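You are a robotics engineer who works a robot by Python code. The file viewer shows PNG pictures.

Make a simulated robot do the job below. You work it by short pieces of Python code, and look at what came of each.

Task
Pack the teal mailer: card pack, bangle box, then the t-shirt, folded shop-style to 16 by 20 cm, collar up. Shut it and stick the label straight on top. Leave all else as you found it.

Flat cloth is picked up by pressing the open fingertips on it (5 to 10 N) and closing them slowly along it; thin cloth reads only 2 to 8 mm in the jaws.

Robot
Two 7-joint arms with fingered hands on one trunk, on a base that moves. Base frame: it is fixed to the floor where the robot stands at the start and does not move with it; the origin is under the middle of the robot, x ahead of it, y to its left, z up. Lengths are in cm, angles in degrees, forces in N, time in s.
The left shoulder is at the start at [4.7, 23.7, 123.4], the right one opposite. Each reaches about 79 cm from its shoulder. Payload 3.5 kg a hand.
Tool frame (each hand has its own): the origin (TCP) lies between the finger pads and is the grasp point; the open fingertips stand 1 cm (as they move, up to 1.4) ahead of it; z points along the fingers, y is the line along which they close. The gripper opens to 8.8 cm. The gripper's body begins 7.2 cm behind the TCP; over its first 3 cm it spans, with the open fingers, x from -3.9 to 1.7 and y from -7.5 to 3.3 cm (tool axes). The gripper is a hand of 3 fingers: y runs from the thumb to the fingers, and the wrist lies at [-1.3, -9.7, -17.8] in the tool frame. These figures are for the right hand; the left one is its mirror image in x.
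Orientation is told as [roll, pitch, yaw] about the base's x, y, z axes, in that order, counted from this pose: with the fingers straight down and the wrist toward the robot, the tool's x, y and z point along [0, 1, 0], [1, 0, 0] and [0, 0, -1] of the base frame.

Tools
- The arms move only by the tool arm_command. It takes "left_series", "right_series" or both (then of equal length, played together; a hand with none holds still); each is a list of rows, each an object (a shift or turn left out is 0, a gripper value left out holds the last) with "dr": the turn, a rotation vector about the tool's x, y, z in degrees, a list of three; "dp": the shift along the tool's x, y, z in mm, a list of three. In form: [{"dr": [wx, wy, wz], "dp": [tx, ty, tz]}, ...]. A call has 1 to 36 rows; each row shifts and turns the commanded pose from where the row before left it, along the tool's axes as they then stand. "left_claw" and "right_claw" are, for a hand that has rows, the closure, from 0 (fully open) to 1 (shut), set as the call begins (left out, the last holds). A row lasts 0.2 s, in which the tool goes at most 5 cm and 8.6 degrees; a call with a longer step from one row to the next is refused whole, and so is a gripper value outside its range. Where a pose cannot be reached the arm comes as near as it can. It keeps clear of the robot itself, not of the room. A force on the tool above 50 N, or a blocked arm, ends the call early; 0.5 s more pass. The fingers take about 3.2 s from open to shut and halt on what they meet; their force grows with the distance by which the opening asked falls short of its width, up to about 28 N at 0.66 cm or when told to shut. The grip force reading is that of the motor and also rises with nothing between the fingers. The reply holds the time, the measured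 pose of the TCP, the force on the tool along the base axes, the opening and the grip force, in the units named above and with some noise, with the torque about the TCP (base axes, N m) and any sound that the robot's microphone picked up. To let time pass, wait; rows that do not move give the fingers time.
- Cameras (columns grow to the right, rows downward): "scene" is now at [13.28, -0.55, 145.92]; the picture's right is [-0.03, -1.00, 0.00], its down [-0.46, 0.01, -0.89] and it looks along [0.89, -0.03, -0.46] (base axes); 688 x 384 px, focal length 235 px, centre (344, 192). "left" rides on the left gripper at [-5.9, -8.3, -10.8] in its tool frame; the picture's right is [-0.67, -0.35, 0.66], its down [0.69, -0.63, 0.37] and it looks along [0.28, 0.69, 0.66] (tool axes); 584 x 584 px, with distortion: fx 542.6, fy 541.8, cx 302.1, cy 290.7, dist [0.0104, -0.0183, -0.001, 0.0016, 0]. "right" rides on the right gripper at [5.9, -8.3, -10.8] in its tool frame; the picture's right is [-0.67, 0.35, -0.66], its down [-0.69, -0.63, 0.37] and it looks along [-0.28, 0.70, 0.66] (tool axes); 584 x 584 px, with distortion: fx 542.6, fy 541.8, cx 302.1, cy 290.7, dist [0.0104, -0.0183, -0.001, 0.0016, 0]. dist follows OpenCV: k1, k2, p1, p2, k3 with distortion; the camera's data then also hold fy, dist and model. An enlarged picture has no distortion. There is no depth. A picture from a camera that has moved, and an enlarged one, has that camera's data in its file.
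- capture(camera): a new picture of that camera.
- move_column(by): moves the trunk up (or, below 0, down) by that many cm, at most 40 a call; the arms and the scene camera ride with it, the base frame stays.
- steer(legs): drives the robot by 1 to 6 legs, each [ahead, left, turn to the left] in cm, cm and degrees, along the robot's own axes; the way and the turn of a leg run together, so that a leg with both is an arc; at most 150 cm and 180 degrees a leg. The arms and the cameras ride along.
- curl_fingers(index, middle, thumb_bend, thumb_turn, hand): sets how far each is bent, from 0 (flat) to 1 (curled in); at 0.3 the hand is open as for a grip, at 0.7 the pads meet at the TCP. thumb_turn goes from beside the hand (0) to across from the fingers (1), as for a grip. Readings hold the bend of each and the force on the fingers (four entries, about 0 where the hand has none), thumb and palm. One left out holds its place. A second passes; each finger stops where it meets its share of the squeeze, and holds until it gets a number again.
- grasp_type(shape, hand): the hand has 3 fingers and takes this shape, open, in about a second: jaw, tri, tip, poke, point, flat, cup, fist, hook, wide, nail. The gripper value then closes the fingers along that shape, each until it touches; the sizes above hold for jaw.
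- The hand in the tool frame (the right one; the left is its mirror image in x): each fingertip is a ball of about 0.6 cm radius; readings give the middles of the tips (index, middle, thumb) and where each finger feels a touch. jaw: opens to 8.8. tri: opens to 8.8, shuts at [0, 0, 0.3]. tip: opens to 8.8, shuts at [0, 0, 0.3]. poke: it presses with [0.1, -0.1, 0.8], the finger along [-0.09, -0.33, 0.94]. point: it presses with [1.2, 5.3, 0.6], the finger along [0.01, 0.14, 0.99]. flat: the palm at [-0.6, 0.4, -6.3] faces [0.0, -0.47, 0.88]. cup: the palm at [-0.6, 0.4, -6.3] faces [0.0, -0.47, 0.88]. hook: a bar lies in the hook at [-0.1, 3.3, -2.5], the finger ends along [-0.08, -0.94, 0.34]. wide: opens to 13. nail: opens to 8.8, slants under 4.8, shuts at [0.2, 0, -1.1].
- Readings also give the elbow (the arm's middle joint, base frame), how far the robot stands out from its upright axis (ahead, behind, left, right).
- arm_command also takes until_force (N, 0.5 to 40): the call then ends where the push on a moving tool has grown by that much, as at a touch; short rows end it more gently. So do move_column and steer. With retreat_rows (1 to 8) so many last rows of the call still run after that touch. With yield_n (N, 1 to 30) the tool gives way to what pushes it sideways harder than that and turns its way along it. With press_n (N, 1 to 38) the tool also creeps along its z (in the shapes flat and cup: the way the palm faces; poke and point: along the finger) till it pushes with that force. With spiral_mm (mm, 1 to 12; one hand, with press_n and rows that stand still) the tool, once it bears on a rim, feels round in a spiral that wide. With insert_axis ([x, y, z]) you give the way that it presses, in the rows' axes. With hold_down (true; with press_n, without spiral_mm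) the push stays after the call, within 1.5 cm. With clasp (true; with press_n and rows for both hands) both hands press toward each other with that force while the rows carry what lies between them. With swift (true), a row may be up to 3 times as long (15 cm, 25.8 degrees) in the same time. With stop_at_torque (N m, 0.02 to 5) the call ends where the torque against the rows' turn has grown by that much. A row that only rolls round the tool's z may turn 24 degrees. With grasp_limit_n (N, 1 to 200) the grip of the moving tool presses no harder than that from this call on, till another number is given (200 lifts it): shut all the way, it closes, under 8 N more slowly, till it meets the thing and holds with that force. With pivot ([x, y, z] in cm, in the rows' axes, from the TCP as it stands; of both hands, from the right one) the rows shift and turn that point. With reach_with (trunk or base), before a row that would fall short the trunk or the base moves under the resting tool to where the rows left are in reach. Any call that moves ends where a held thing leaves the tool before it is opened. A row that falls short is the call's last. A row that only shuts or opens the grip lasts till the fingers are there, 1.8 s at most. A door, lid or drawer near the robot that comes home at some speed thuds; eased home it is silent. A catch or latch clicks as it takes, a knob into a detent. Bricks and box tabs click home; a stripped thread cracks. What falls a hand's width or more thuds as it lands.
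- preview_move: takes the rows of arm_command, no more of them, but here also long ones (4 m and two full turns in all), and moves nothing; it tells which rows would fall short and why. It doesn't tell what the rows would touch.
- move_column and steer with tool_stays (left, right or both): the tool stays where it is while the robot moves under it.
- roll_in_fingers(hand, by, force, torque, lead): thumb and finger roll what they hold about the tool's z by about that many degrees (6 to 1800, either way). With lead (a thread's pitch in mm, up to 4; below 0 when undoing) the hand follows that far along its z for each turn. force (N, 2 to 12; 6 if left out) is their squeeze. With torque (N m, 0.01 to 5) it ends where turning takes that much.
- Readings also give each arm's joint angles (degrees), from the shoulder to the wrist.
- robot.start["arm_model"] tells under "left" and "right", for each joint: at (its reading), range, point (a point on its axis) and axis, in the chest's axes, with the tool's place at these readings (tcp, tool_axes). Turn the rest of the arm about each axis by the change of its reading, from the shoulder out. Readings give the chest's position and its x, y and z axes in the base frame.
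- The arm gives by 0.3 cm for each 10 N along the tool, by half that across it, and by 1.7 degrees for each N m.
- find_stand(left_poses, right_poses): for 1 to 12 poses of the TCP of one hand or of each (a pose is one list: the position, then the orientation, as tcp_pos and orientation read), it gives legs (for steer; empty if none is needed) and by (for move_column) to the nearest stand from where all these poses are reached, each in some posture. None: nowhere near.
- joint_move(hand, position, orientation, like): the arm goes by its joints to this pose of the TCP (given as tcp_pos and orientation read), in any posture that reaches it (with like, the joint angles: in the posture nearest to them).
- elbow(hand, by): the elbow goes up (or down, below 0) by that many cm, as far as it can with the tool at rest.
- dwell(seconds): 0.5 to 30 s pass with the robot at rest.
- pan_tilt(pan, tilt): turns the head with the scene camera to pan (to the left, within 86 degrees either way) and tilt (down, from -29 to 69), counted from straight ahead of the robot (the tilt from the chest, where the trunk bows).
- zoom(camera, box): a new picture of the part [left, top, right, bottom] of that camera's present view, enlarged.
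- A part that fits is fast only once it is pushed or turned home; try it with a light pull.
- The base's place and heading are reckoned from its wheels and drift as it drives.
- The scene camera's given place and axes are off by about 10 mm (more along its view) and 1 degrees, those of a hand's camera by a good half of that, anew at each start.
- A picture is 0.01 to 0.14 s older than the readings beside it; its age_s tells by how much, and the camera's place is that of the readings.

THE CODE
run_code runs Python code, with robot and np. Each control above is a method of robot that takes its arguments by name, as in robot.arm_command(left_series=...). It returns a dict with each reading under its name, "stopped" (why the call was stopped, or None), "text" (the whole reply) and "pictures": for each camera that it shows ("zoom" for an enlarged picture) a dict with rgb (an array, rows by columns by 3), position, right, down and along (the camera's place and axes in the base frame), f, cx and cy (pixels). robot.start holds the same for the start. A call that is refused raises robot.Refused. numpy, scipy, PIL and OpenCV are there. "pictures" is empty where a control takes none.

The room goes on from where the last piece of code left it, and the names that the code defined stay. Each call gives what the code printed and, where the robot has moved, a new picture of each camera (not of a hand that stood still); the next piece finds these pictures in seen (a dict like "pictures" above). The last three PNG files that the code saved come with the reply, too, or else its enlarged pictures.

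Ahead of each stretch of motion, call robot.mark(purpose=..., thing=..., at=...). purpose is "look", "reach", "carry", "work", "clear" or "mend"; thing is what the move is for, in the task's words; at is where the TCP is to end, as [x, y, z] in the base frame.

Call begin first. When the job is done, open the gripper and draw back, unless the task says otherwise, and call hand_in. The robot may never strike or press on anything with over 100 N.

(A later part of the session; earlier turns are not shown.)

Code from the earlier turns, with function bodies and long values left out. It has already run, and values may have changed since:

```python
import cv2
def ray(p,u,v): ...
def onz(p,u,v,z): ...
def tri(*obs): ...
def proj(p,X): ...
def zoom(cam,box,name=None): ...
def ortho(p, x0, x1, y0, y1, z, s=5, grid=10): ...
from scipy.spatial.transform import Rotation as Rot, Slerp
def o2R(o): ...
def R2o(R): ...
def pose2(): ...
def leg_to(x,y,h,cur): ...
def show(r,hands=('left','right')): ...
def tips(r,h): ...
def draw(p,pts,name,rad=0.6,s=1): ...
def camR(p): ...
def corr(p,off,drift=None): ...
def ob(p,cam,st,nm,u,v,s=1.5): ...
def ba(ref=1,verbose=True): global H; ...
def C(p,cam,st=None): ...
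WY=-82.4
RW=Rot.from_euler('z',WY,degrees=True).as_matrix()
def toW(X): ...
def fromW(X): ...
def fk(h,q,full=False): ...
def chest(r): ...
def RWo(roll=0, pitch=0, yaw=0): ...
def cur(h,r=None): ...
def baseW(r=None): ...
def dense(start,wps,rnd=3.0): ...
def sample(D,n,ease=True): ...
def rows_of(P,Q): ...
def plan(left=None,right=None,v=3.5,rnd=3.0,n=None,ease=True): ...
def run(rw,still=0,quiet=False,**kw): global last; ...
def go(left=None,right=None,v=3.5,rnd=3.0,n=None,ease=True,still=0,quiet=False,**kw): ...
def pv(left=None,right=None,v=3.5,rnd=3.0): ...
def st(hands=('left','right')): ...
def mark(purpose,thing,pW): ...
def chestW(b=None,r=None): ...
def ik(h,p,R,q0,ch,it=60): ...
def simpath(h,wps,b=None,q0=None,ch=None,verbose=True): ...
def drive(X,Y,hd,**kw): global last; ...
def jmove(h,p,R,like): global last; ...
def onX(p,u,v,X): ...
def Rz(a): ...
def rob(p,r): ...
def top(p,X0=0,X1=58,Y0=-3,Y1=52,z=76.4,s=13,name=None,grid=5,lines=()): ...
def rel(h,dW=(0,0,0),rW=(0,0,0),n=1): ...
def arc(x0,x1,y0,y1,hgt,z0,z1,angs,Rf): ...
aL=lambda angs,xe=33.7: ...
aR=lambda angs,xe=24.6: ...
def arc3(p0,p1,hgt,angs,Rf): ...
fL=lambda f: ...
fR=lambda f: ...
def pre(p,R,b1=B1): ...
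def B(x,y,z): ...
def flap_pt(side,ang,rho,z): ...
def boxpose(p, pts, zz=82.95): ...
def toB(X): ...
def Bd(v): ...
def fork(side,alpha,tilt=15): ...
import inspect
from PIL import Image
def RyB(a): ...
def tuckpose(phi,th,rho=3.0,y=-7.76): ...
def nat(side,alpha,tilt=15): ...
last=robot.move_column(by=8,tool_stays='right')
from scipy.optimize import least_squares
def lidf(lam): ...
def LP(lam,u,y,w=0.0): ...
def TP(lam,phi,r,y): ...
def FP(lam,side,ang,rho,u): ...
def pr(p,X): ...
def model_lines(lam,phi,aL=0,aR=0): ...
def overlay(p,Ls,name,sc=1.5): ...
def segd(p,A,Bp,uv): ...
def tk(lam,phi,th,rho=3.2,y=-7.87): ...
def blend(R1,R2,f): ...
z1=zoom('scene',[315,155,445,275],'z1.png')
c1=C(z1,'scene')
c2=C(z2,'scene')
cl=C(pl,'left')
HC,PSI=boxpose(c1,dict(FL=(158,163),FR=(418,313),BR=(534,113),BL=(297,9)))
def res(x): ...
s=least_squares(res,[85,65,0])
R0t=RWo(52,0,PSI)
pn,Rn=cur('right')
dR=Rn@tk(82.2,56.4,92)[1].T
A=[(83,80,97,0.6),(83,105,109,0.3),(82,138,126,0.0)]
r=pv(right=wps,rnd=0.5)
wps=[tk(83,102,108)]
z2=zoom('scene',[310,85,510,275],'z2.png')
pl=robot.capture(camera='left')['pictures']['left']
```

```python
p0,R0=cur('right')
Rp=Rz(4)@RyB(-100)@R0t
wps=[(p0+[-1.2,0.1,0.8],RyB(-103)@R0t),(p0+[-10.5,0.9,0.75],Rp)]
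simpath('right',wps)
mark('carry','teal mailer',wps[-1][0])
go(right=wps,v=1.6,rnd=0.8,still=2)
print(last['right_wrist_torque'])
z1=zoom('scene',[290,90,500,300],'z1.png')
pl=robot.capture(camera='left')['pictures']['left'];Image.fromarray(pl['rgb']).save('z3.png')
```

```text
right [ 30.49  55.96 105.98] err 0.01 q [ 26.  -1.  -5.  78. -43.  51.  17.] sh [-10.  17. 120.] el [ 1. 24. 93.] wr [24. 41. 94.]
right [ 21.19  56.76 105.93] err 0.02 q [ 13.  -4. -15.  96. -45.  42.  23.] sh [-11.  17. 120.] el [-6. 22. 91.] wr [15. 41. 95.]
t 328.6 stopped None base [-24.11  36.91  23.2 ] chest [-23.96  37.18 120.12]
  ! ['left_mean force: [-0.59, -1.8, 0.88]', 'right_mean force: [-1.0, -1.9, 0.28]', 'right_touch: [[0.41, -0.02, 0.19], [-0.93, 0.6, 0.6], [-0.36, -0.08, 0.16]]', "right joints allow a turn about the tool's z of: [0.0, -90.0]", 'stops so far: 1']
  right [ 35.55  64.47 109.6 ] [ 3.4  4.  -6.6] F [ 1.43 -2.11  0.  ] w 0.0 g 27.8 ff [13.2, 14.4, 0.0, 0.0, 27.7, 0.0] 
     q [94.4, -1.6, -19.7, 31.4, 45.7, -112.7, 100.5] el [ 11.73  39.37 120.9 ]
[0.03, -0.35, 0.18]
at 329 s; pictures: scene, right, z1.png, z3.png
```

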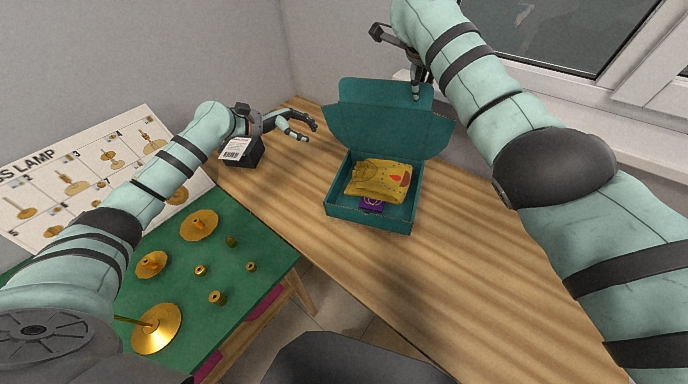

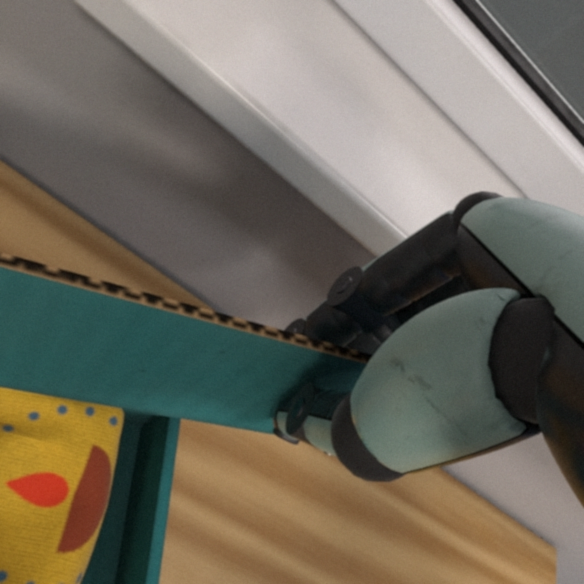

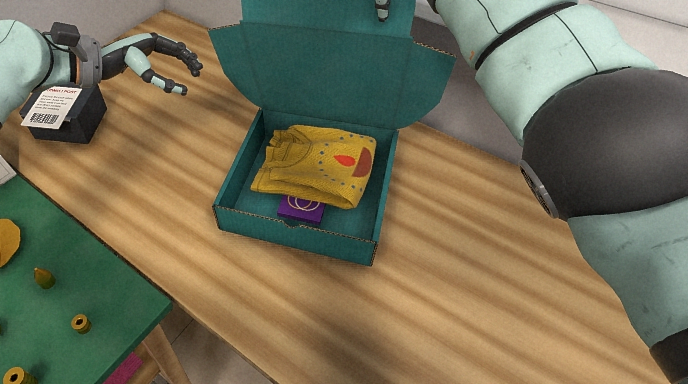

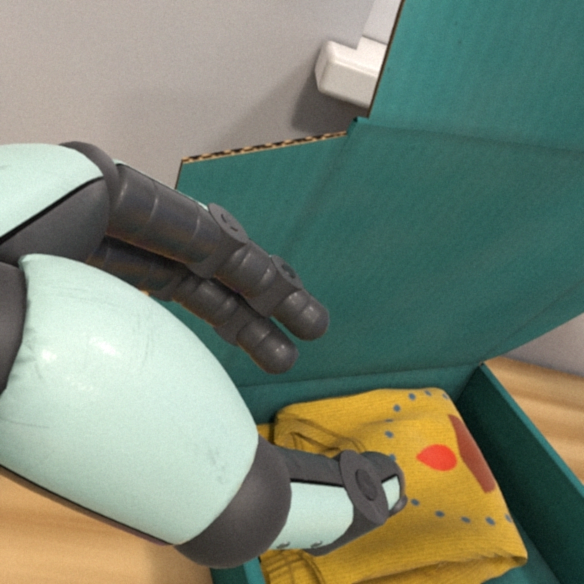

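```python
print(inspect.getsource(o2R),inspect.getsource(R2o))
print(R0.round(2))
R0=np.array([[0,1,0],[1,0,0],[0,0,-1.]])
st()
print(last['text'])
z1=zoom('scene',[310,130,450,250],'z1.png')
z2=zoom('scene',[300,60,480,240],'z2.png')
```

```text
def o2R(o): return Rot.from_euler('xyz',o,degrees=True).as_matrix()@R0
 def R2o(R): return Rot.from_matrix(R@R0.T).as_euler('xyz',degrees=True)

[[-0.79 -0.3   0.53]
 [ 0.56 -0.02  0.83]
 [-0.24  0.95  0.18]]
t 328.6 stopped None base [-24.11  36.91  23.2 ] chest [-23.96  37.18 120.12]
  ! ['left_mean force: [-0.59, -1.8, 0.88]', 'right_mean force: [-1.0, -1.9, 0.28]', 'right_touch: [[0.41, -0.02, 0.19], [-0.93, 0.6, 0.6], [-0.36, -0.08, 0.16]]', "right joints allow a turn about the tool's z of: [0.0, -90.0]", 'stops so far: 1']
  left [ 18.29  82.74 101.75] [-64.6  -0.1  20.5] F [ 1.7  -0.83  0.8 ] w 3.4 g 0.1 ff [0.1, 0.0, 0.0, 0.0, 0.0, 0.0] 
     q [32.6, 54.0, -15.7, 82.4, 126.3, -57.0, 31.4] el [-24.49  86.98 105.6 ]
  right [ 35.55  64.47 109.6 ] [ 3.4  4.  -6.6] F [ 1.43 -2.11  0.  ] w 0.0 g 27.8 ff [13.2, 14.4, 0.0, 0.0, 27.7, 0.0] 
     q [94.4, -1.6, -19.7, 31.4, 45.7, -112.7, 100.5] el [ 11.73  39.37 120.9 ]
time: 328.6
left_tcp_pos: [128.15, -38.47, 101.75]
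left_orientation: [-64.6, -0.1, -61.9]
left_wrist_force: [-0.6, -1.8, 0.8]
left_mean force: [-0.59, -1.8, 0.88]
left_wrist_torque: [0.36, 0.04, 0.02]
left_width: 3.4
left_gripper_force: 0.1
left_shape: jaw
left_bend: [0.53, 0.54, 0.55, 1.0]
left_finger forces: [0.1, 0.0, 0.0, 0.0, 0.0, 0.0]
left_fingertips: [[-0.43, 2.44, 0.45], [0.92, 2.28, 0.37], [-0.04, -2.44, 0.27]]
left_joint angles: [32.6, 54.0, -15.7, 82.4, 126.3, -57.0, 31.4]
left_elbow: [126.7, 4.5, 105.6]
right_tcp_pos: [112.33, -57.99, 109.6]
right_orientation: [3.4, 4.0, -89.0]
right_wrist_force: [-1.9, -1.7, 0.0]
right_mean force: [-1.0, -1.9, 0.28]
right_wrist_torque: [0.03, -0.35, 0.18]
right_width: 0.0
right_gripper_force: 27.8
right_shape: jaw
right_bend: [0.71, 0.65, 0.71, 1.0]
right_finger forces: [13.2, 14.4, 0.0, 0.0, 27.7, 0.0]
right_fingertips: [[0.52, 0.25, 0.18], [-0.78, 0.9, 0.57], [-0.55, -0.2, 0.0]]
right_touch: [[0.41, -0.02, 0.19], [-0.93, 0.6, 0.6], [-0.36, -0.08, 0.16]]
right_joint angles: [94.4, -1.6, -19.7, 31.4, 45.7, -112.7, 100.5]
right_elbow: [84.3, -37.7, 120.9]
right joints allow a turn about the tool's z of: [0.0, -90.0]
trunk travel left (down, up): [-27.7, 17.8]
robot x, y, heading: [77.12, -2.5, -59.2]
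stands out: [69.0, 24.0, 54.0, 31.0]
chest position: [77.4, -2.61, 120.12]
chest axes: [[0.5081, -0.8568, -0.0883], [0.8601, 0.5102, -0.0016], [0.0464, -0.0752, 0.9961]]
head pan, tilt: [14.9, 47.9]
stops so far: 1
at 329 s; pictures: z1.png, z2.png
```

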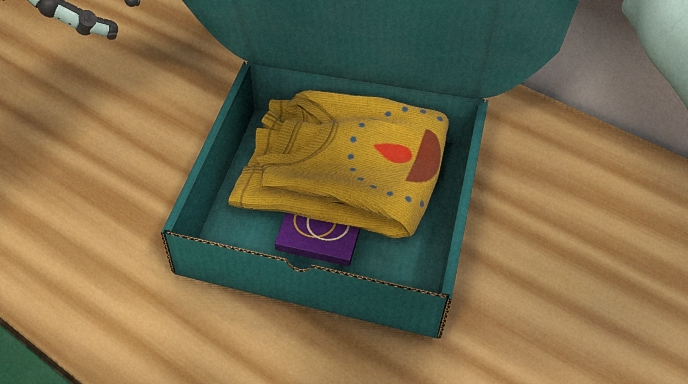

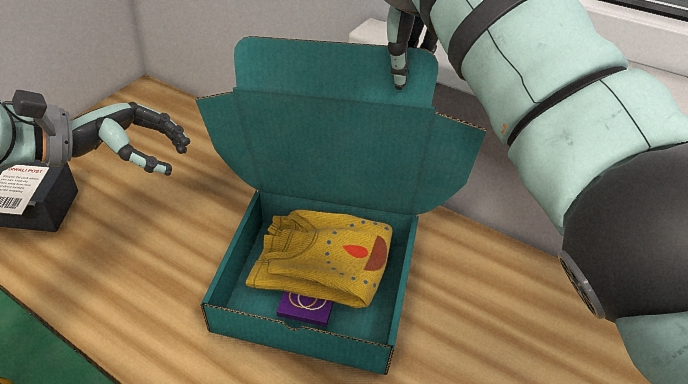

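```python
c1=C(z1,'scene');c2=C(z2,'scene')
HC,PSI=boxpose(c1,dict(FL=(163,231),FR=(450,297),BR=(487,99),BL=(245,61)));print(HC,PSI)
print('bottom corners',toB(toW(onz(c1,173,273,76.1))),toB(toW(onz(c1,441,337,76.1))))
pl=robot.capture(camera='left')['pictures']['left'];cl=C(pl,'left')
prr=robot.capture(camera='right')['pictures']['right'];cr=C(prr,'right')
def res(x):
    lam,phi,aL,aR=x
    return np.r_[pr(c2,FP(lam,1,aL,5.8,20.95))[0]-[196,97],(pr(cl,FP(lam,1,aL,5.8,20.95))[0]-[181,160])/2,pr(c2,FP(lam,-1,aR,5.8,20.95))[0]-[487,130],
      [segd(c2,TP(lam,phi,6.3,10),TP(lam,phi,6.3,-10),q) for q in[(260,38),(370,46)]],
      [segd(c2,TP(lam,phi,0,10),TP(lam,phi,0,-10),q) for q in[(237,88),(430,108)]]]
s=least_squares(res,[85,5,0,0]);print(s.x,s.fun.round(1))
bl=[[B(-24.05,12.9,76.1),B(-24.05,-12.9,76.1),B(0.1,-12.9,76.1)]]
overlay(c2,model_lines(*s.x)+bl,'o1.png');overlay(cl,model_lines(*s.x),'o2.png',1.4);overlay(cr,model_lines(*s.x),'o3.png',1.4)
print(toB(cur('right')[0]),toB(cur('left')[0]))
```

```text
corners [[13.36, 76.0], [23.16, 52.05], [46.58, 60.44], [36.01, 84.09]] res 0.83 centre [29.76 68.14]
[40.92 72.54  0.  ] 21.53745650364071
bottom corners [-24.47  12.92  76.1 ] [-24.09 -13.14  76.1 ]
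[ 72.67 -19.76   1.91 -14.09] [ 9.2 -0.6 20.8 -4.   5.4 -0.9  2.9 -2.8  2.9 -5.4]
[ -7.95  -5.53 109.6 ] [-17.3   17.79 101.75]
at 329 s; pictures: o1.png, o2.png, o3.png
```

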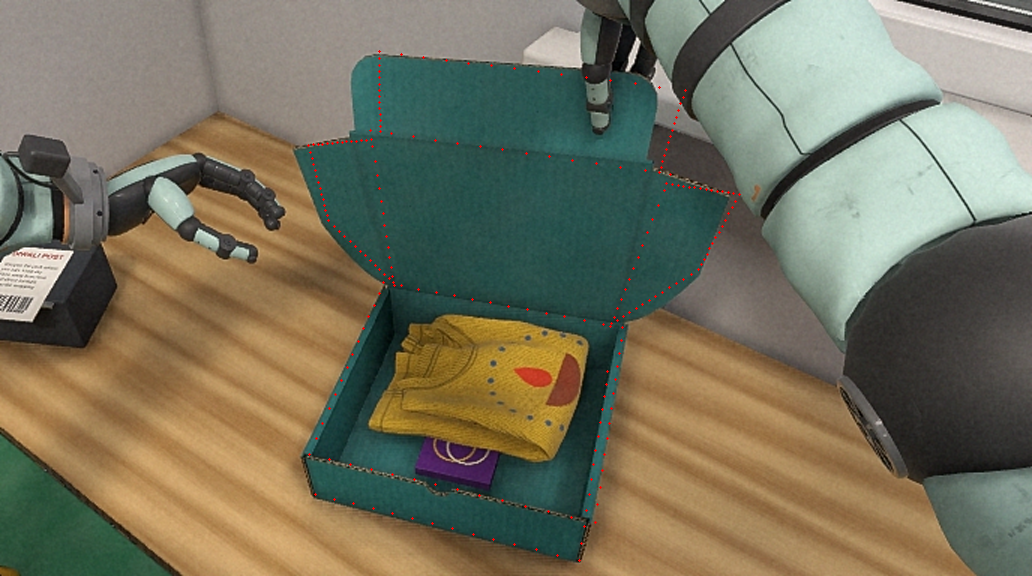

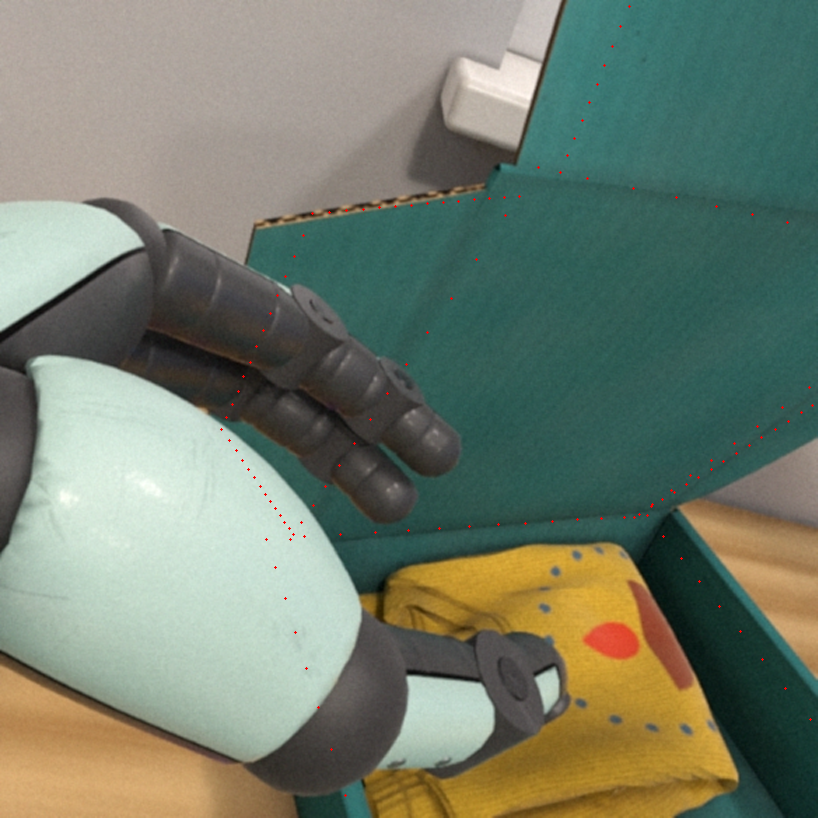

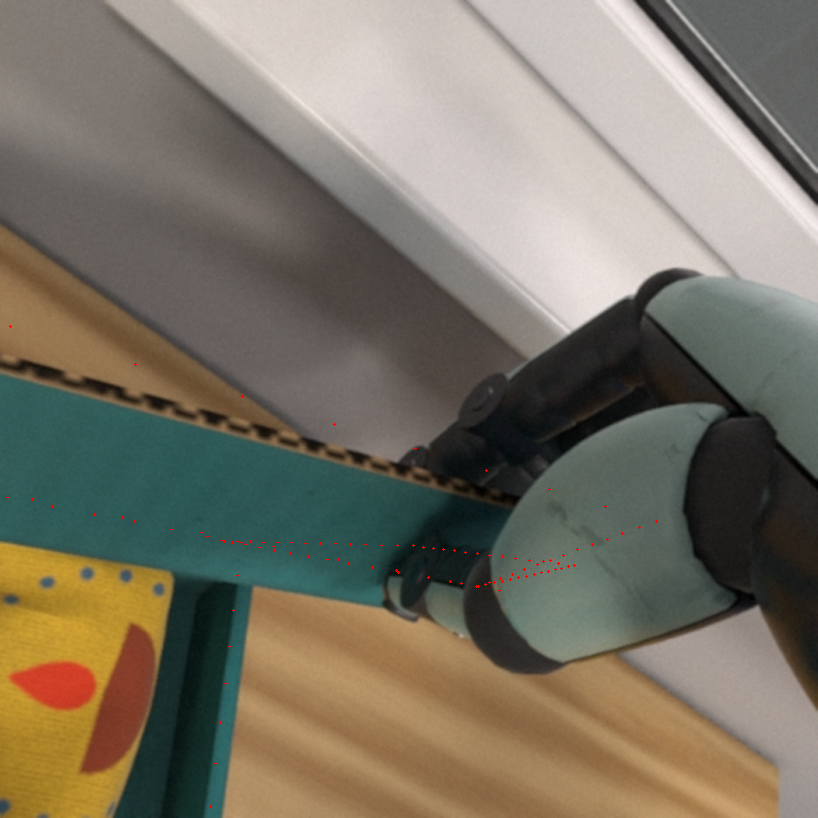

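```python
def full(x):
    t=np.array(x[:3]);Rb=Rot.from_euler('ZYX',x[3:6],degrees=True).as_matrix()
    def Pb(a,b,c): return t+Rb@np.array([a,b,c-82.95])
    def Lp(u,y,w=0.):
        e,n=lidf(x[6]);v=e*u+n*w;return Pb(v[0],y,82.95+v[2])
    def Tp(r,y): return Lp(23.65+r*np.cos(np.radians(x[7])),y,r*np.sin(np.radians(x[7])))
    def Fp(sd,rho,u): a=x[8] if sd>0 else x[9];return Lp(u,sd*(11.7+rho*np.cos(np.radians(a))),rho*np.sin(np.radians(a)))
    return Pb,Lp,Tp,Fp
def fl(x):
    Pb,Lp,Tp,Fp=full(x)
    Ls=[[Lp(0,11.7),Lp(23.65,11.7),Lp(23.65,-11.7),Lp(0,-11.7)],[Tp(0,10.9),Tp(6.3,10.9),Tp(6.3,-10.9),Tp(0,-10.9)],
     [Pb(-24.05,12.9,82.95),Pb(-24.05,-12.9,82.95),Pb(.1,-12.9,82.95),Pb(.1,12.9,82.95),Pb(-24.05,12.9,82.95)],[Pb(-24.05,12.9,76.1),Pb(-24.05,-12.9,76.1),Pb(.1,-12.9,76.1)]]
    for sd in(1,-1): Ls.append([Fp(sd,0,22.6),Fp(sd,5.8,20.95),Fp(sd,5.8,10.35),Fp(sd,0,.5)])
    return Ls
def res(x):
    Pb,Lp,Tp,Fp=full(x)
    O=[(c1,Pb(-24.05,12.9,82.95),(163,231)),(c1,Pb(-24.05,-12.9,82.95),(450,297)),(c1,Pb(.1,-12.9,82.95),(487,99)),(c1,Pb(.1,12.9,82.95),(245,61)),
       (c1,Pb(-24.05,12.9,76.1),(173,273)),(c1,Pb(-24.05,-12.9,76.1),(441,337)),(c2,Fp(1,5.8,20.95),(196,97)),(c2,Fp(-1,5.8,20.95),(487,130)),
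       (cl,Fp(1,5.8,20.95),(181,160)),(cl,Pb(.1,-12.9,82.95),(483,363)),(cl,Lp(23.65,11.7),(356,118)),(c2,Lp(23.65,11.7),(233,88))]
    return np.r_[np.concatenate([(pr(c,P)[0]-uv)*(0.5 if c is cl else 1) for c,P,uv in O]),[segd(c2,Tp(6.3,10),Tp(6.3,-10),q) for q in[(260,38),(370,46)]],
      [0.3*segd(cr,Tp(6.3,10),Tp(6.3,-10),q) for q in[(10,260),(280,333)]],0.2*x[8],0.2*x[9]]
s=least_squares(res,[40,72,84,21,0,0,75,0,0,0]);X6=s.x;print(s.x.round(1),s.fun.round(1))
Pb,Lp,Tp,Fp=full(X6)
print('bottom',[Pb(a,b,76.1).round(1) for a,b in[(-24,12.9),(-24,-12.9),(0,-12.9),(0,12.9)]])
overlay(c2,fl(X6),'o1.png');overlay(cl,fl(X6),'o2.png',1.4);overlay(cr,fl(X6),'o3.png',1.4)
p=cur('right')[0];o=Tp(0,0);er=Tp(1,0)-o;ey=Tp(0,1)-o;print('pinch r,y,n',(p-o)@er,(p-o)@ey,(p-o)@np.cross(er,ey))
```

```text
[ 40.6  72.1  83.4  19.7   0.4  -3.5  72.2 -15.9  -1.1  -2.9] [ 1.2 -0.6  0.6  0.1 -0.1  1.9  0.7  0.5  1.4 -1.2 -1.6  0.5  2.7  1.1
 -0.4  0.1  3.9 -0.6 -3.4  1.1 -0.5  2.6  3.2  0.3 -1.4 -2.2  6.5  0.5
 -0.2 -0.6]
bottom [array([13.7, 75.7, 75.9]), array([22.4, 51.4, 77.5]), array([45. , 59.6, 77.3]), array([36.3, 83.8, 75.8])]
pinch r,y,n 3.2783007112821125 -7.064367302648555 0.10986935486721644
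at 329 s; pictures: o1.png, o2.png, o3.png
```

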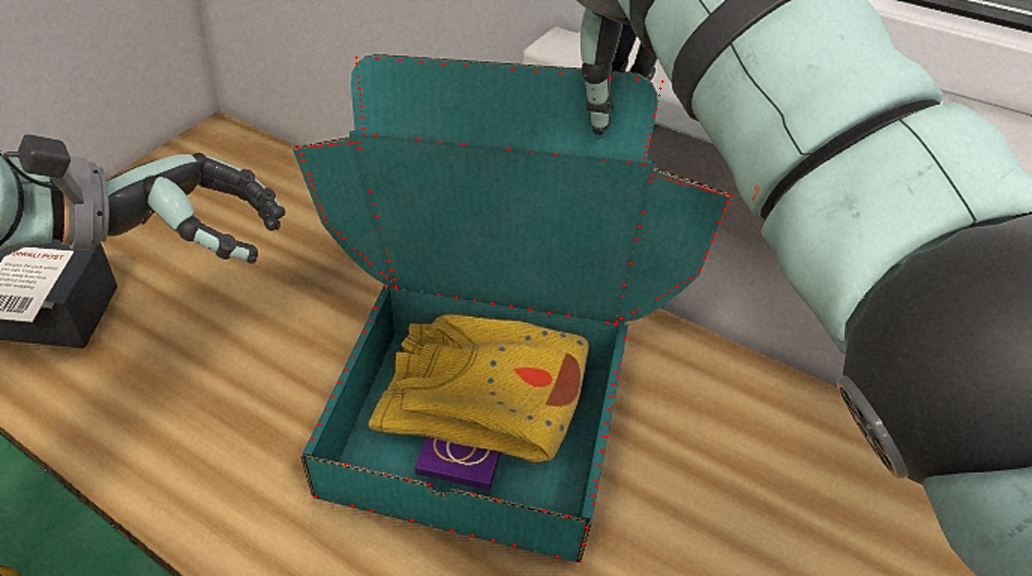

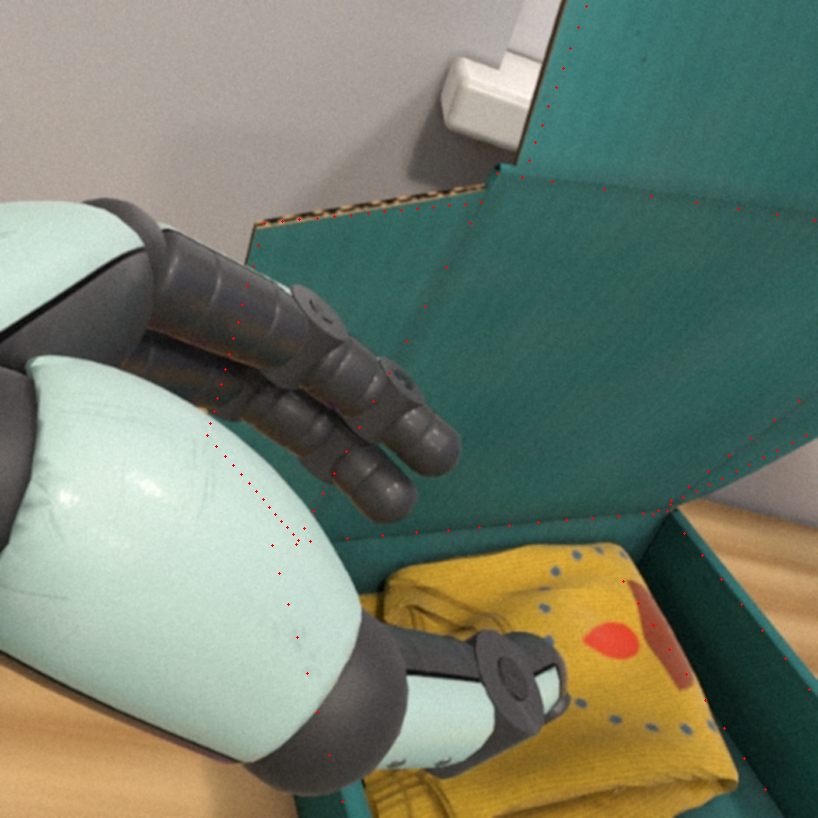

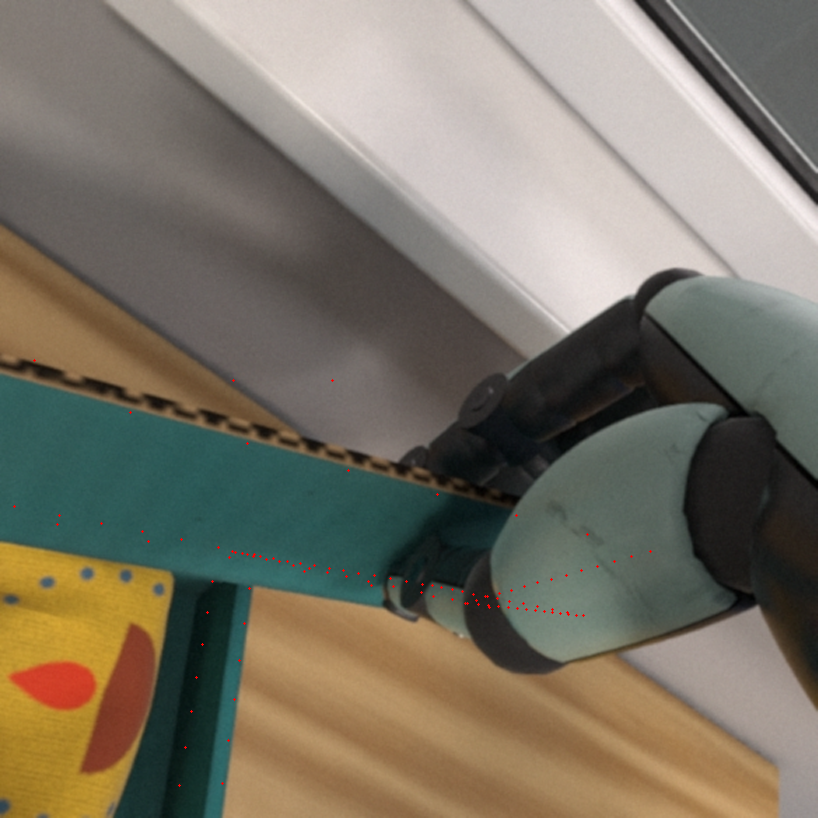

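```python
R0.setflags(write=False)
_go=go
def go(*a,**k):
    assert np.allclose(R0,[[0,1,0],[1,0,0],[0,0,-1]]) and np.allclose(RW,Rz(WY)) and callable(B) and callable(C)
    return _go(*a,**k)
print(np.allclose(RW,Rz(WY)))
pR,RR=cur('right');pL,RL=cur('left')
wR=[(pR+[-1.0,-0.5,-0.85],RWo(5,3,0)),(np.array([22.8,56.8,108.7]),RWo(20,0,15))]
wL=[(pL+[-1,8,2],RL)]
simpath('right',wR);simpath('left',wL)
r=pv(left=wL,right=wR,rnd=0.8)
print(toW(np.array(eval(r['text'].split('right fingertips at the last pose, as now bent (base frame): ')[1].split('\n')[0]))))
```

```text
True
right [ 34.55  63.97 108.75] err 0.03 q [  85.    0.  -19.   48.   47. -117.   98.] sh [ -9.  18. 122.] el [ 13.  38. 116.] wr [ 26.  61. 127.]
right [ 22.8  56.8 108.7] err 0.01 q [  53.   -4.  -12.  108.   61. -146.  105.] sh [-10.  18. 121.] el [  8.  32. 101.] wr [ 15.  47. 125.]
left [ 17.29  90.74 103.75] err 0.03 q [ 40.  55. -13.  64. 138. -73.  25.] sh [-29.  61. 120.] el [-22.  88. 108.] wr [  2. 103. 110.]
preview 7 every row is in reach
left fingertips at the last pose, as now bent (base frame): [[136.5, -38.8, 104.1], [137.0, -38.4, 102.8], [134.5, -34.4, 103.7]]
right fingertips at the last pose, as now bent (base frame): [[103.6, -46.4, 108.7], [102.9, -47.4, 107.8], [102.4, -46.3, 108.4]]
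[[ 22.91  57.35 108.7 ]
 [ 23.81  56.53 107.8 ]
 [ 22.65  56.18 108.4 ]]
at 329 s; pictures: scene
```

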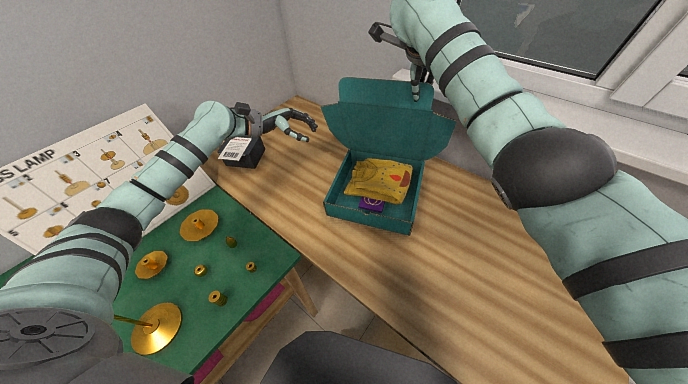

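```python
mark('mend','teal mailer',wR[-1][0])
go(left=wL,right=wR,v=1.5,rnd=0.8,until_force=18,still=2)
z1=zoom('scene',[290,150,450,300],'z1.png')
z2=zoom('scene',[280,70,490,280],'z2.png')
```

```text
t 336.4 stopped None base [-24.11  36.91  23.2 ] chest [-23.98  37.16 120.15]
  ! ['left_mean force: [-0.99, -2.47, 0.65]', 'right_mean force: [-0.85, -2.45, -0.34]', 'right_touch: [[0.58, 0.44, 0.42], [-0.97, 0.43, 0.54], [-0.33, 0.06, 0.04]]', "left joints allow a turn about the tool's z of: [40.0, -100.0]", "right joints allow a turn about the tool's z of: [30.0, -170.0]", 'stops so far: 1']
  left [ 17.32  90.71 103.79] [-64.6  -0.1  20.5] F [ 2.32 -1.52  0.3 ] w 3.4 g 0.0 ff [0.1, 0.0, 0.0, 0.0, 0.0, 0.1] 
     q [39.3, 55.3, -12.2, 64.2, 137.8, -72.6, 25.7] el [-22.36  87.81 108.1 ]
  right [ 22.81  56.79 108.67] [20.  -0.1 14.7] F [ 1.94 -1.37 -0.2 ] w 0.0 g 27.8 ff [15.9, 9.5, 0.1, 0.0, 25.8, 0.1] 
     q [60.4, 16.3, -27.7, 109.0, 76.1, -135.9, 121.0] el [ 15.25  25.69 105.8 ]
at 337 s; pictures: scene, right, left, z1.png, z2.png
```

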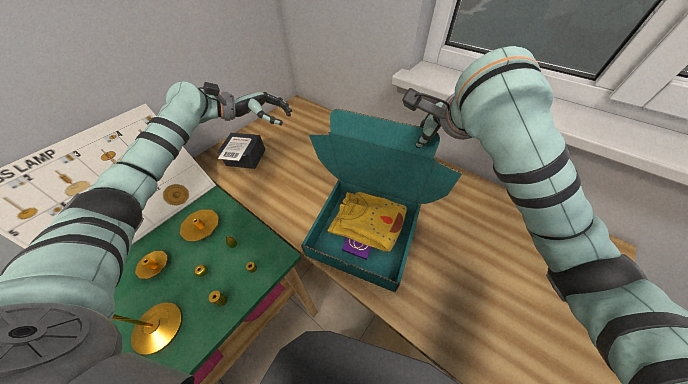

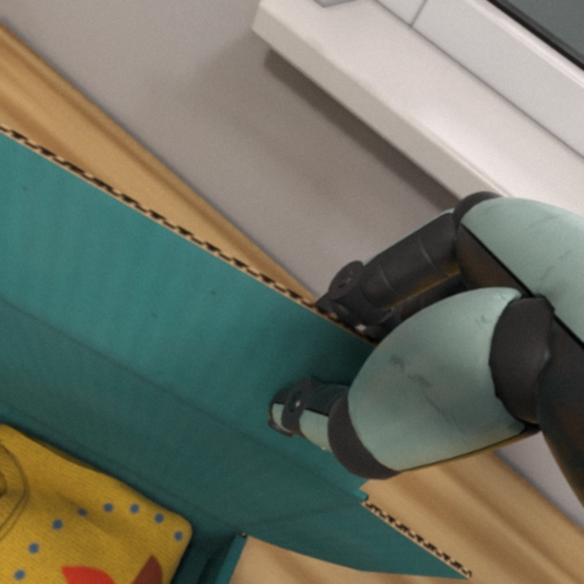

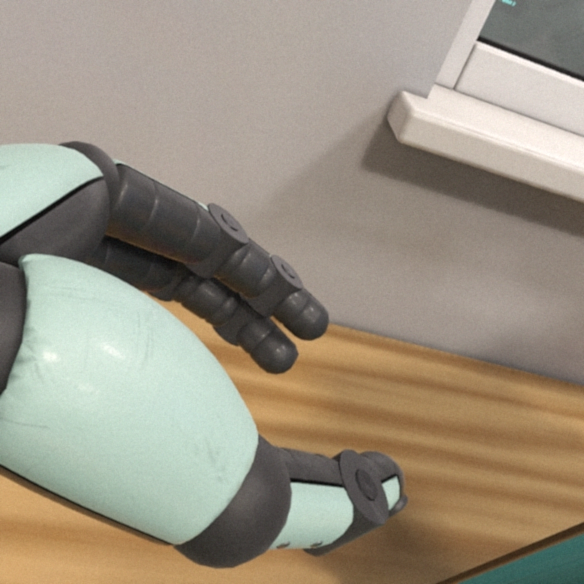

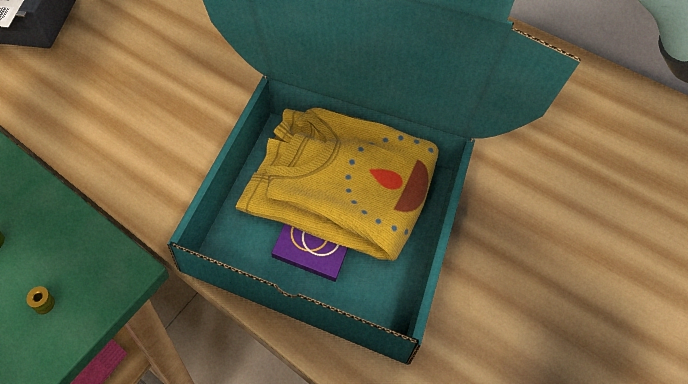

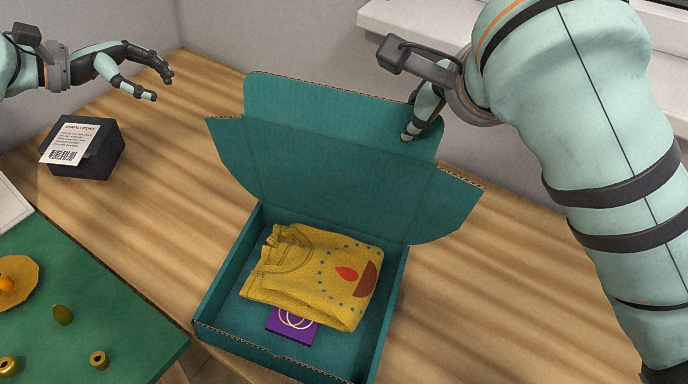

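```python
c1=C(z1,'scene');c2=C(z2,'scene')
HC,PSI=boxpose(c1,dict(FL=(168,243),FR=(419,342),BR=(474,139),BL=(265,74)));print(HC,PSI)
prr=robot.capture(camera='right')['pictures']['right'];cr=C(prr,'right')
def res(x):
    lam,phi,aL,aR=x
    return np.r_[pr(c2,FP(lam,1,aL,5.8,20.95))[0]-[206,117],pr(c2,FP(lam,-1,aR,5.8,20.95))[0]-[485,189],pr(c1,FP(lam,-1,aR,5.8,20.95))[0]-[580,60],
      [segd(c2,TP(lam,phi,6.3,10),TP(lam,phi,6.3,-10),q) for q in[(265,73),(400,100)]],
      [0.3*segd(cr,TP(lam,phi,6.3,10),TP(lam,phi,6.3,-10),q) for q in[(10,132),(300,300)]],0.2*aL,0.2*aR]
s=least_squares(res,[75,0,0,0]);print(s.x,s.fun.round(1));LAM,PHI=s.x[:2]
def topB(p,z,name,s=28,x0=-26,x1=2,y0=-14,y1=14):
    W_=int((y1-y0)*s);H_=int((x1-x0)*s);U,V=np.meshgrid(np.arange(W_),np.arange(H_))
    Xb=np.stack([x1-V/s,y1-U/s,np.zeros(U.shape)],-1).reshape(-1,3)@Rz(PSI).T+HC+[0,0,z]
    uv=proj(p,fromW(Xb)).reshape(H_,W_,2).astype(np.float32);im=cv2.remap(p['rgb'],uv[...,0],uv[...,1],cv2.INTER_CUBIC)
    for y in range(int(y0),int(y1)+1,2):
        cv2.putText(im,str(y),(int((y1-y)*s)-8,12),0,.4,(255,0,0),1)
        for x in range(int(x0),int(x1)+1,2): cv2.circle(im,(int((y1-y)*s),int((x1-x)*s)),1,(0,0,255),-1)
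    for x in range(int(x0),int(x1)+1,2): cv2.putText(im,str(x),(0,int((x1-x)*s)+4),0,.4,(255,0,0),1)
    Image.fromarray(im).save(name)
z3=zoom('scene',[315,185,425,265],'z3.png');c3=C(z3,'scene')
topB(c1,80.5,'t1.png')
for a,b in [((434,152),(161,519)),((417,143),(136,509)),((402,139),(109,508)),((386,141),(82,513))]:
    pass
dots1=[(431,150),(416,143),(401,138),(386,141),(361,150)];dotsr=[(178,536),(161,519),(136,509),(109,508),(58,525)]
for a,b in zip(dots1,dotsr):
    X,e=tri((c1,*a),(cr,*b));print(toB(toW(X)).round(1),np.round(e,2))
print(toB(cur('right')[0]))
overlay(c2,model_lines(*s.x),'o1.png')
```

```text
corners [[-0.27, 71.55], [6.87, 46.76], [29.97, 53.27], [23.16, 78.08]] res 0.09 centre [14.91 62.41]
[26.46 65.65  0.  ] 15.685363576912
[ 76.14 -13.07   1.66   1.04] [-0.8 -0.5 -0.3  0.  -0.5 -0.2  0.7 -2.2  0.9  0.2  0.3  0.2]
[-2.1 -8.8 81.4] [0. 0.]
[-1.6 -7.1 81.2] [0.12 0.12]
[-2.  -5.3 81.7] [0.06 0.06]
[-2.6 -3.7 81. ] [0.01 0.01]
[-5.  -1.4 81.3] [0.04 0.04]
[ -5.91  -7.54 108.67]
at 337 s; pictures: z3.png, t1.png, o1.png
```

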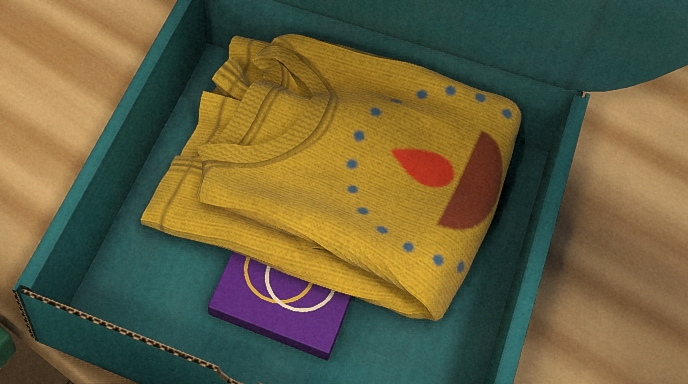

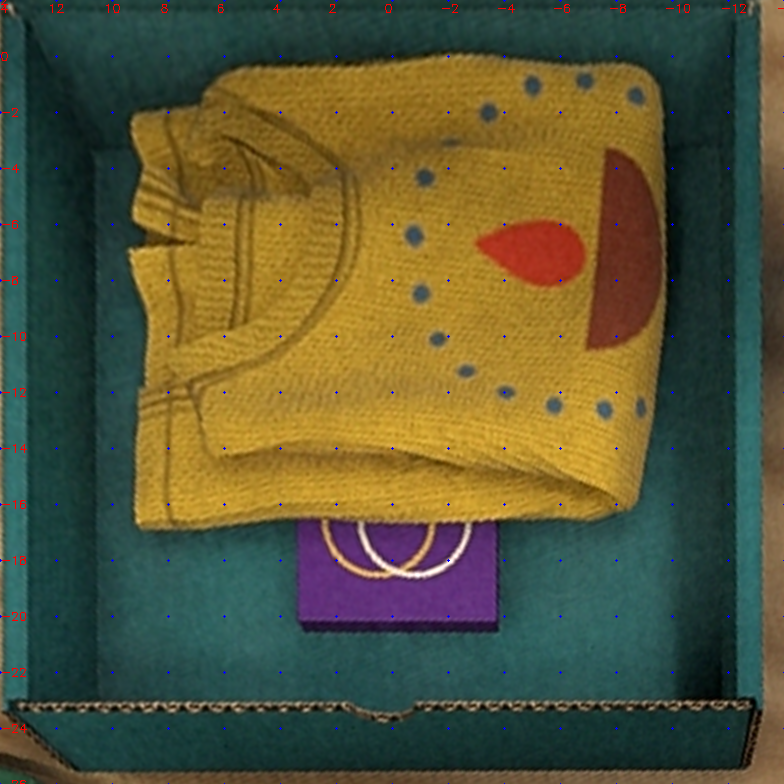

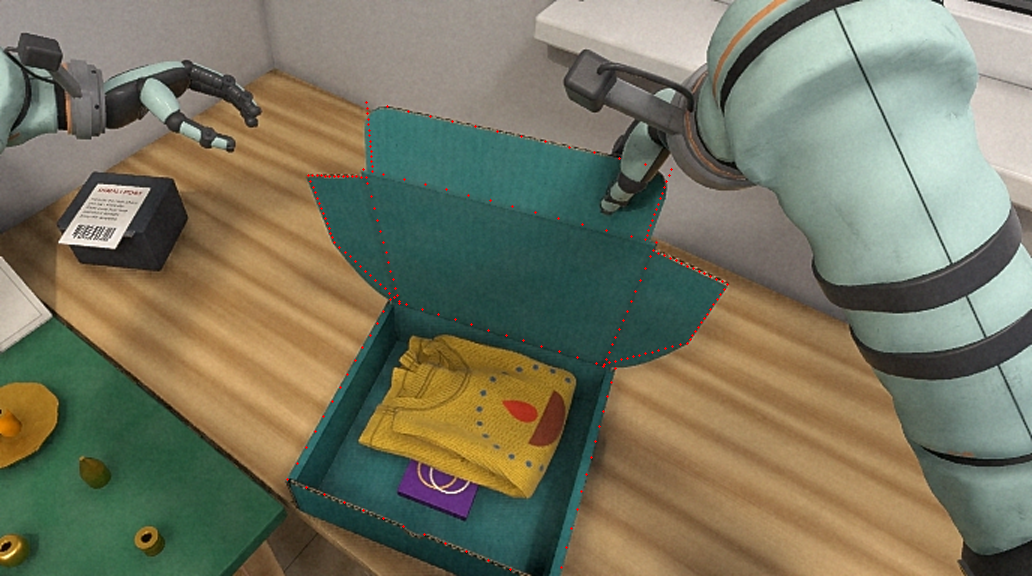

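```python
for uv,uv2 in [((208,315),(207,307)),((329,359),(331,352))]:
    b=toW(onz(c3,*uv,76.45));print('bottom',toB(b).round(2),[ (z,pr(c3,[b[0],b[1],z])[0].round().tolist()) for z in (77.5,78,78.5,79,79.5)],uv2)
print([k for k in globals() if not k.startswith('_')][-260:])
```

```text
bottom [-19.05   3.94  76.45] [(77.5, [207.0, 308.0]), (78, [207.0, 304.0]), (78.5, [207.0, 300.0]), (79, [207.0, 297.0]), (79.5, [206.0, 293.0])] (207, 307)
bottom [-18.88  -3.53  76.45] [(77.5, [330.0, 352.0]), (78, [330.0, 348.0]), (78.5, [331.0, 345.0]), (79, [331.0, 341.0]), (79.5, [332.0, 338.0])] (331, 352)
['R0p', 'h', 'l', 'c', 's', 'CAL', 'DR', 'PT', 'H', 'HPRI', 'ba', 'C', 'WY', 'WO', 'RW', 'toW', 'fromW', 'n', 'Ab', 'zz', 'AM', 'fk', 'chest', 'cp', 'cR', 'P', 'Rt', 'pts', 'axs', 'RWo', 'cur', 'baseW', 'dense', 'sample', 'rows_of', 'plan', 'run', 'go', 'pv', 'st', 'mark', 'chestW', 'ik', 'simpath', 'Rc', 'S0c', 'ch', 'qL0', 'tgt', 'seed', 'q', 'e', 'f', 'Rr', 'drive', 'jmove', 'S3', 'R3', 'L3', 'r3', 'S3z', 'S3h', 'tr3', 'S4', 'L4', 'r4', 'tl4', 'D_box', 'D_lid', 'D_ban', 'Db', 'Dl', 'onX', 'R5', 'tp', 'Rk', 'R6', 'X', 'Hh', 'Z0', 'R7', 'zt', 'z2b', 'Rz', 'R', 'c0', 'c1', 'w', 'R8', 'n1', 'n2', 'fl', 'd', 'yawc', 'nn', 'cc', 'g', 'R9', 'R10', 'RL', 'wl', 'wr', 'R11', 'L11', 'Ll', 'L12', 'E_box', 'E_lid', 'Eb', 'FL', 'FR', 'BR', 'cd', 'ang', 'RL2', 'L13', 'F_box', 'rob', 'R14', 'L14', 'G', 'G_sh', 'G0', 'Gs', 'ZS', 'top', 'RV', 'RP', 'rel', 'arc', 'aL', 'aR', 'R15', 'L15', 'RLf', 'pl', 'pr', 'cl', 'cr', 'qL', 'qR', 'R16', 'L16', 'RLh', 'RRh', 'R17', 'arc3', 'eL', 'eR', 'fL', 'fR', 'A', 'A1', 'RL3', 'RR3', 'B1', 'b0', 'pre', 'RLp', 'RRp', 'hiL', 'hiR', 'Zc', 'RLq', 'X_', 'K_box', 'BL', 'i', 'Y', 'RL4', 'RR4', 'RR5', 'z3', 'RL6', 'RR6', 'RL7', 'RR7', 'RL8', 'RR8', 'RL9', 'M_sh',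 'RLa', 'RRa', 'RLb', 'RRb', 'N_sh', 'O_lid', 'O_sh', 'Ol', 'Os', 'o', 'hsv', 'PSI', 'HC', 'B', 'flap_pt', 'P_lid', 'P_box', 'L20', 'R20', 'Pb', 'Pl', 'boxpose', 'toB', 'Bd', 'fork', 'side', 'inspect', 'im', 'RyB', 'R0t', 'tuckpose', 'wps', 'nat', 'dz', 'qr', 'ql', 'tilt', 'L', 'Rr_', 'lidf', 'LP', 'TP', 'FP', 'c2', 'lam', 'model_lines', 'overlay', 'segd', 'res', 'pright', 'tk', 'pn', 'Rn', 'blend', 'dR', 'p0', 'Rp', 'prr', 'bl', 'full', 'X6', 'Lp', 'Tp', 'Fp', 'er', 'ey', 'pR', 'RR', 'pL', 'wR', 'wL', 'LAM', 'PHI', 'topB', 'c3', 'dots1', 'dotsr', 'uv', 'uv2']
at 337 s; pictures: none, as the robot has not moved
```

```python
import types,builtins
used=set()
def names(co):
    s=set(co.co_names)
    for c_ in co.co_consts:
        if isinstance(c_,types.CodeType): s|=names(c_)
    return s
for k,v in list(globals().items()):
    if isinstance(v,types.FunctionType) and v.__globals__ is globals() and k not in('res','names'):
        used|={n_ for n_ in names(v.__code__) if n_ in globals() and not isinstance(globals()[n_],(types.FunctionType,types.ModuleType,type))}
print(sorted(used))
RLs=RyB(-12)@RWo(0,0,PSI-65)
print('wr',toB(B(-12,1,80)+RLs@[1.3,-9.7,-17.8]).round(1),'cam',toB(B(-12,1,80)+RLs@[-5.9,-8.3,-10.8]).round(1))
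wL=[(B(-15,21,100),blend(cur('left')[1],RLs,0.45)),(B(-13.5,3,90),RLs),(B(-11.6,0.9,83),RLs)]
simpath('left',wL+[(B(-11.6,0.9,79),RLs),(B(-16,0.9,79),RLs)])
r=pv(left=wL)
```

```text
['AM', 'CAL', 'DR', 'FLAT', 'H', 'HC', 'HPRI', 'OBS', 'PSI', 'PT', 'R0', 'R0t', 'RW', 'WO', 'WY', 'b0', 'last', 'pl', 'robot']
wr [-18.6  10.3  96.8] cam [-22.9   6.   88.7]
left [  6.34  81.82 100.  ] err 0.03 q [ 17.  61.  -3. 100. 129. -74.   4.] sh [-29.  61. 120.] el [-32.  88. 106.] wr [ -5.  94. 112.]
left [12.65 64.89 90.  ] err 0.00 q [ 31.  41. -31. 113.  80. -77.  -5.] sh [-29.  61. 120.] el [-22.  83. 100.] wr [  4.  72. 107.]
left [15.05 63.38 83.  ] err 0.01 q [ 29.  33. -35. 101.  72. -69. -16.] sh [-29.  61. 120.] el [-21.  79.  97.] wr [  6.  71. 100.]
left [15.05 63.38 79.  ] err 0.01 q [ 27.  30. -36.  95.  70. -63. -23.] sh [-29.  61. 120.] el [-22.  78.  96.] wr [ 6. 71. 96.]
left [10.81 62.19 79.  ] err 0.01 q [ 20.  33. -36. 105.  66. -64. -18.] sh [-29.  61. 120.] el [-25.  78.  95.] wr [ 2. 69. 96.]
preview 18 every row is in reach
left fingertips at the last pose, as now bent (base frame): [[106.6, -39.4, 82.6], [107.7, -40.3, 82.9], [110.2, -36.2, 82.4]]
at 337 s; pictures: scene
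```

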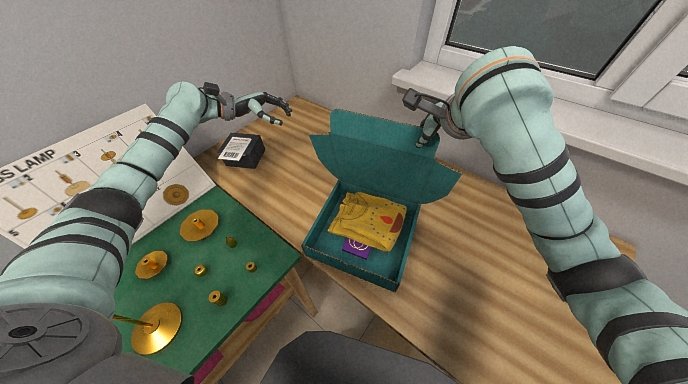

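```python
def clear(h,wps,q0=None,ch=None,rnd=3.0):
    ch=ch or chestW();q=np.array(q0 if q0 is not None else last[h+'_joint angles']);P_,R_=fk(h,q)
    Pn,Qn=sample(dense((ch[0]+ch[1]@P_,ch[1]@R_),wps,rnd),50,False);dm=99;zm=999;em=0
    stem=np.array([[-35,85,z_] for z_ in (85,91,97)])
    for p_,R_ in zip(Pn,Qn):
        q,e_,pts_=ik(h,p_,R_,q,ch);em=max(em,e_)
        S_=np.r_[np.linspace(pts_[1],pts_[3],10),np.linspace(pts_[3],pts_[5],10)]
        dm=min(dm,np.linalg.norm(S_[:,None]-stem[None],axis=2).min());zm=min(zm,pts_[3][2])
    print(h,'err %.2f stem %.1f lowest elbow %.1f'%(em,dm,zm),q.round(0));return dm
wL=[(B(-13,19,102),blend(cur('left')[1],RLs,0.45)),(B(-12.8,3,91),RLs),(B(-11.6,0.9,82.5),RLs)]
if clear('left',wL+[(B(-11.6,0.9,79),RLs),(B(-16,0.9,79),RLs)])>9.5:
    mark('mend','t-shirt',B(-11.6,0.9,79.5))
    go(left=wL,v=3.5)
    go(left=[(B(-11.6,0.9,79.6),RLs)],v=0.6,until_force=5,still=2)
    print(toB(cur('left')[0]),last['left_finger forces'])
    z3=zoom('scene',[315,185,425,265],'z3.png')
```

```text
left err 0.03 stem 11.3 lowest elbow 95.4 [ 21.  34. -37. 105.  66. -63. -18.]
t 341.6 stopped None base [-24.11  36.91  23.2 ] chest [-23.99  37.04 120.13]
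  ! ['right_touch: [[0.53, 0.38, 0.29], [-1.05, 0.37, 0.51], [-0.48, 0.04, 0.1]]', "left joints allow a turn about the tool's z of: [240.0, -80.0]", 'stops so far: 1']
  left [15.14 63.43 82.37] [ 11.1  -5.  -49.8] F [ 0.25  0.37 -0.3 ] w 3.44 g 0.1 ff [0.0, 0.0, 0.1, 0.0, 0.1, 0.1] 
     q [29.3, 34.0, -36.3, 100.9, 72.0, -66.1, -15.9] el [-21.17  79.38  97.5 ]
t 343.6 stopped None base [-24.11  36.91  23.2 ] chest [-24.01  37.03 120.11]
  ! ['left_mean force: [0.06, -0.47, 1.02]', 'right_mean force: [-0.78, -1.91, 0.3]', 'right_touch: [[0.46, 0.34, 0.29], [-1.04, 0.39, 0.49], [-0.47, 0.1, 0.13]]', "left joints allow a turn about the tool's z of: [280.0, -80.0]", 'stops so far: 1']
  left [14.98 63.37 79.67] [ 11.1  -5.  -49.8] F [ 0.5  -0.07  1.1 ] w 3.44 g 0.0 ff [0.0, 0.1, 0.1, 0.1, 0.0, 0.0] 
     q [27.2, 31.7, -36.2, 97.2, 70.3, -63.2, -20.7] el [-21.72  78.24  96.4 ]
[-11.67   0.9   79.67] [0.0, 0.1, 0.1, 0.1, 0.0, 0.0]
at 344 s; pictures: scene, left, z3.png
```

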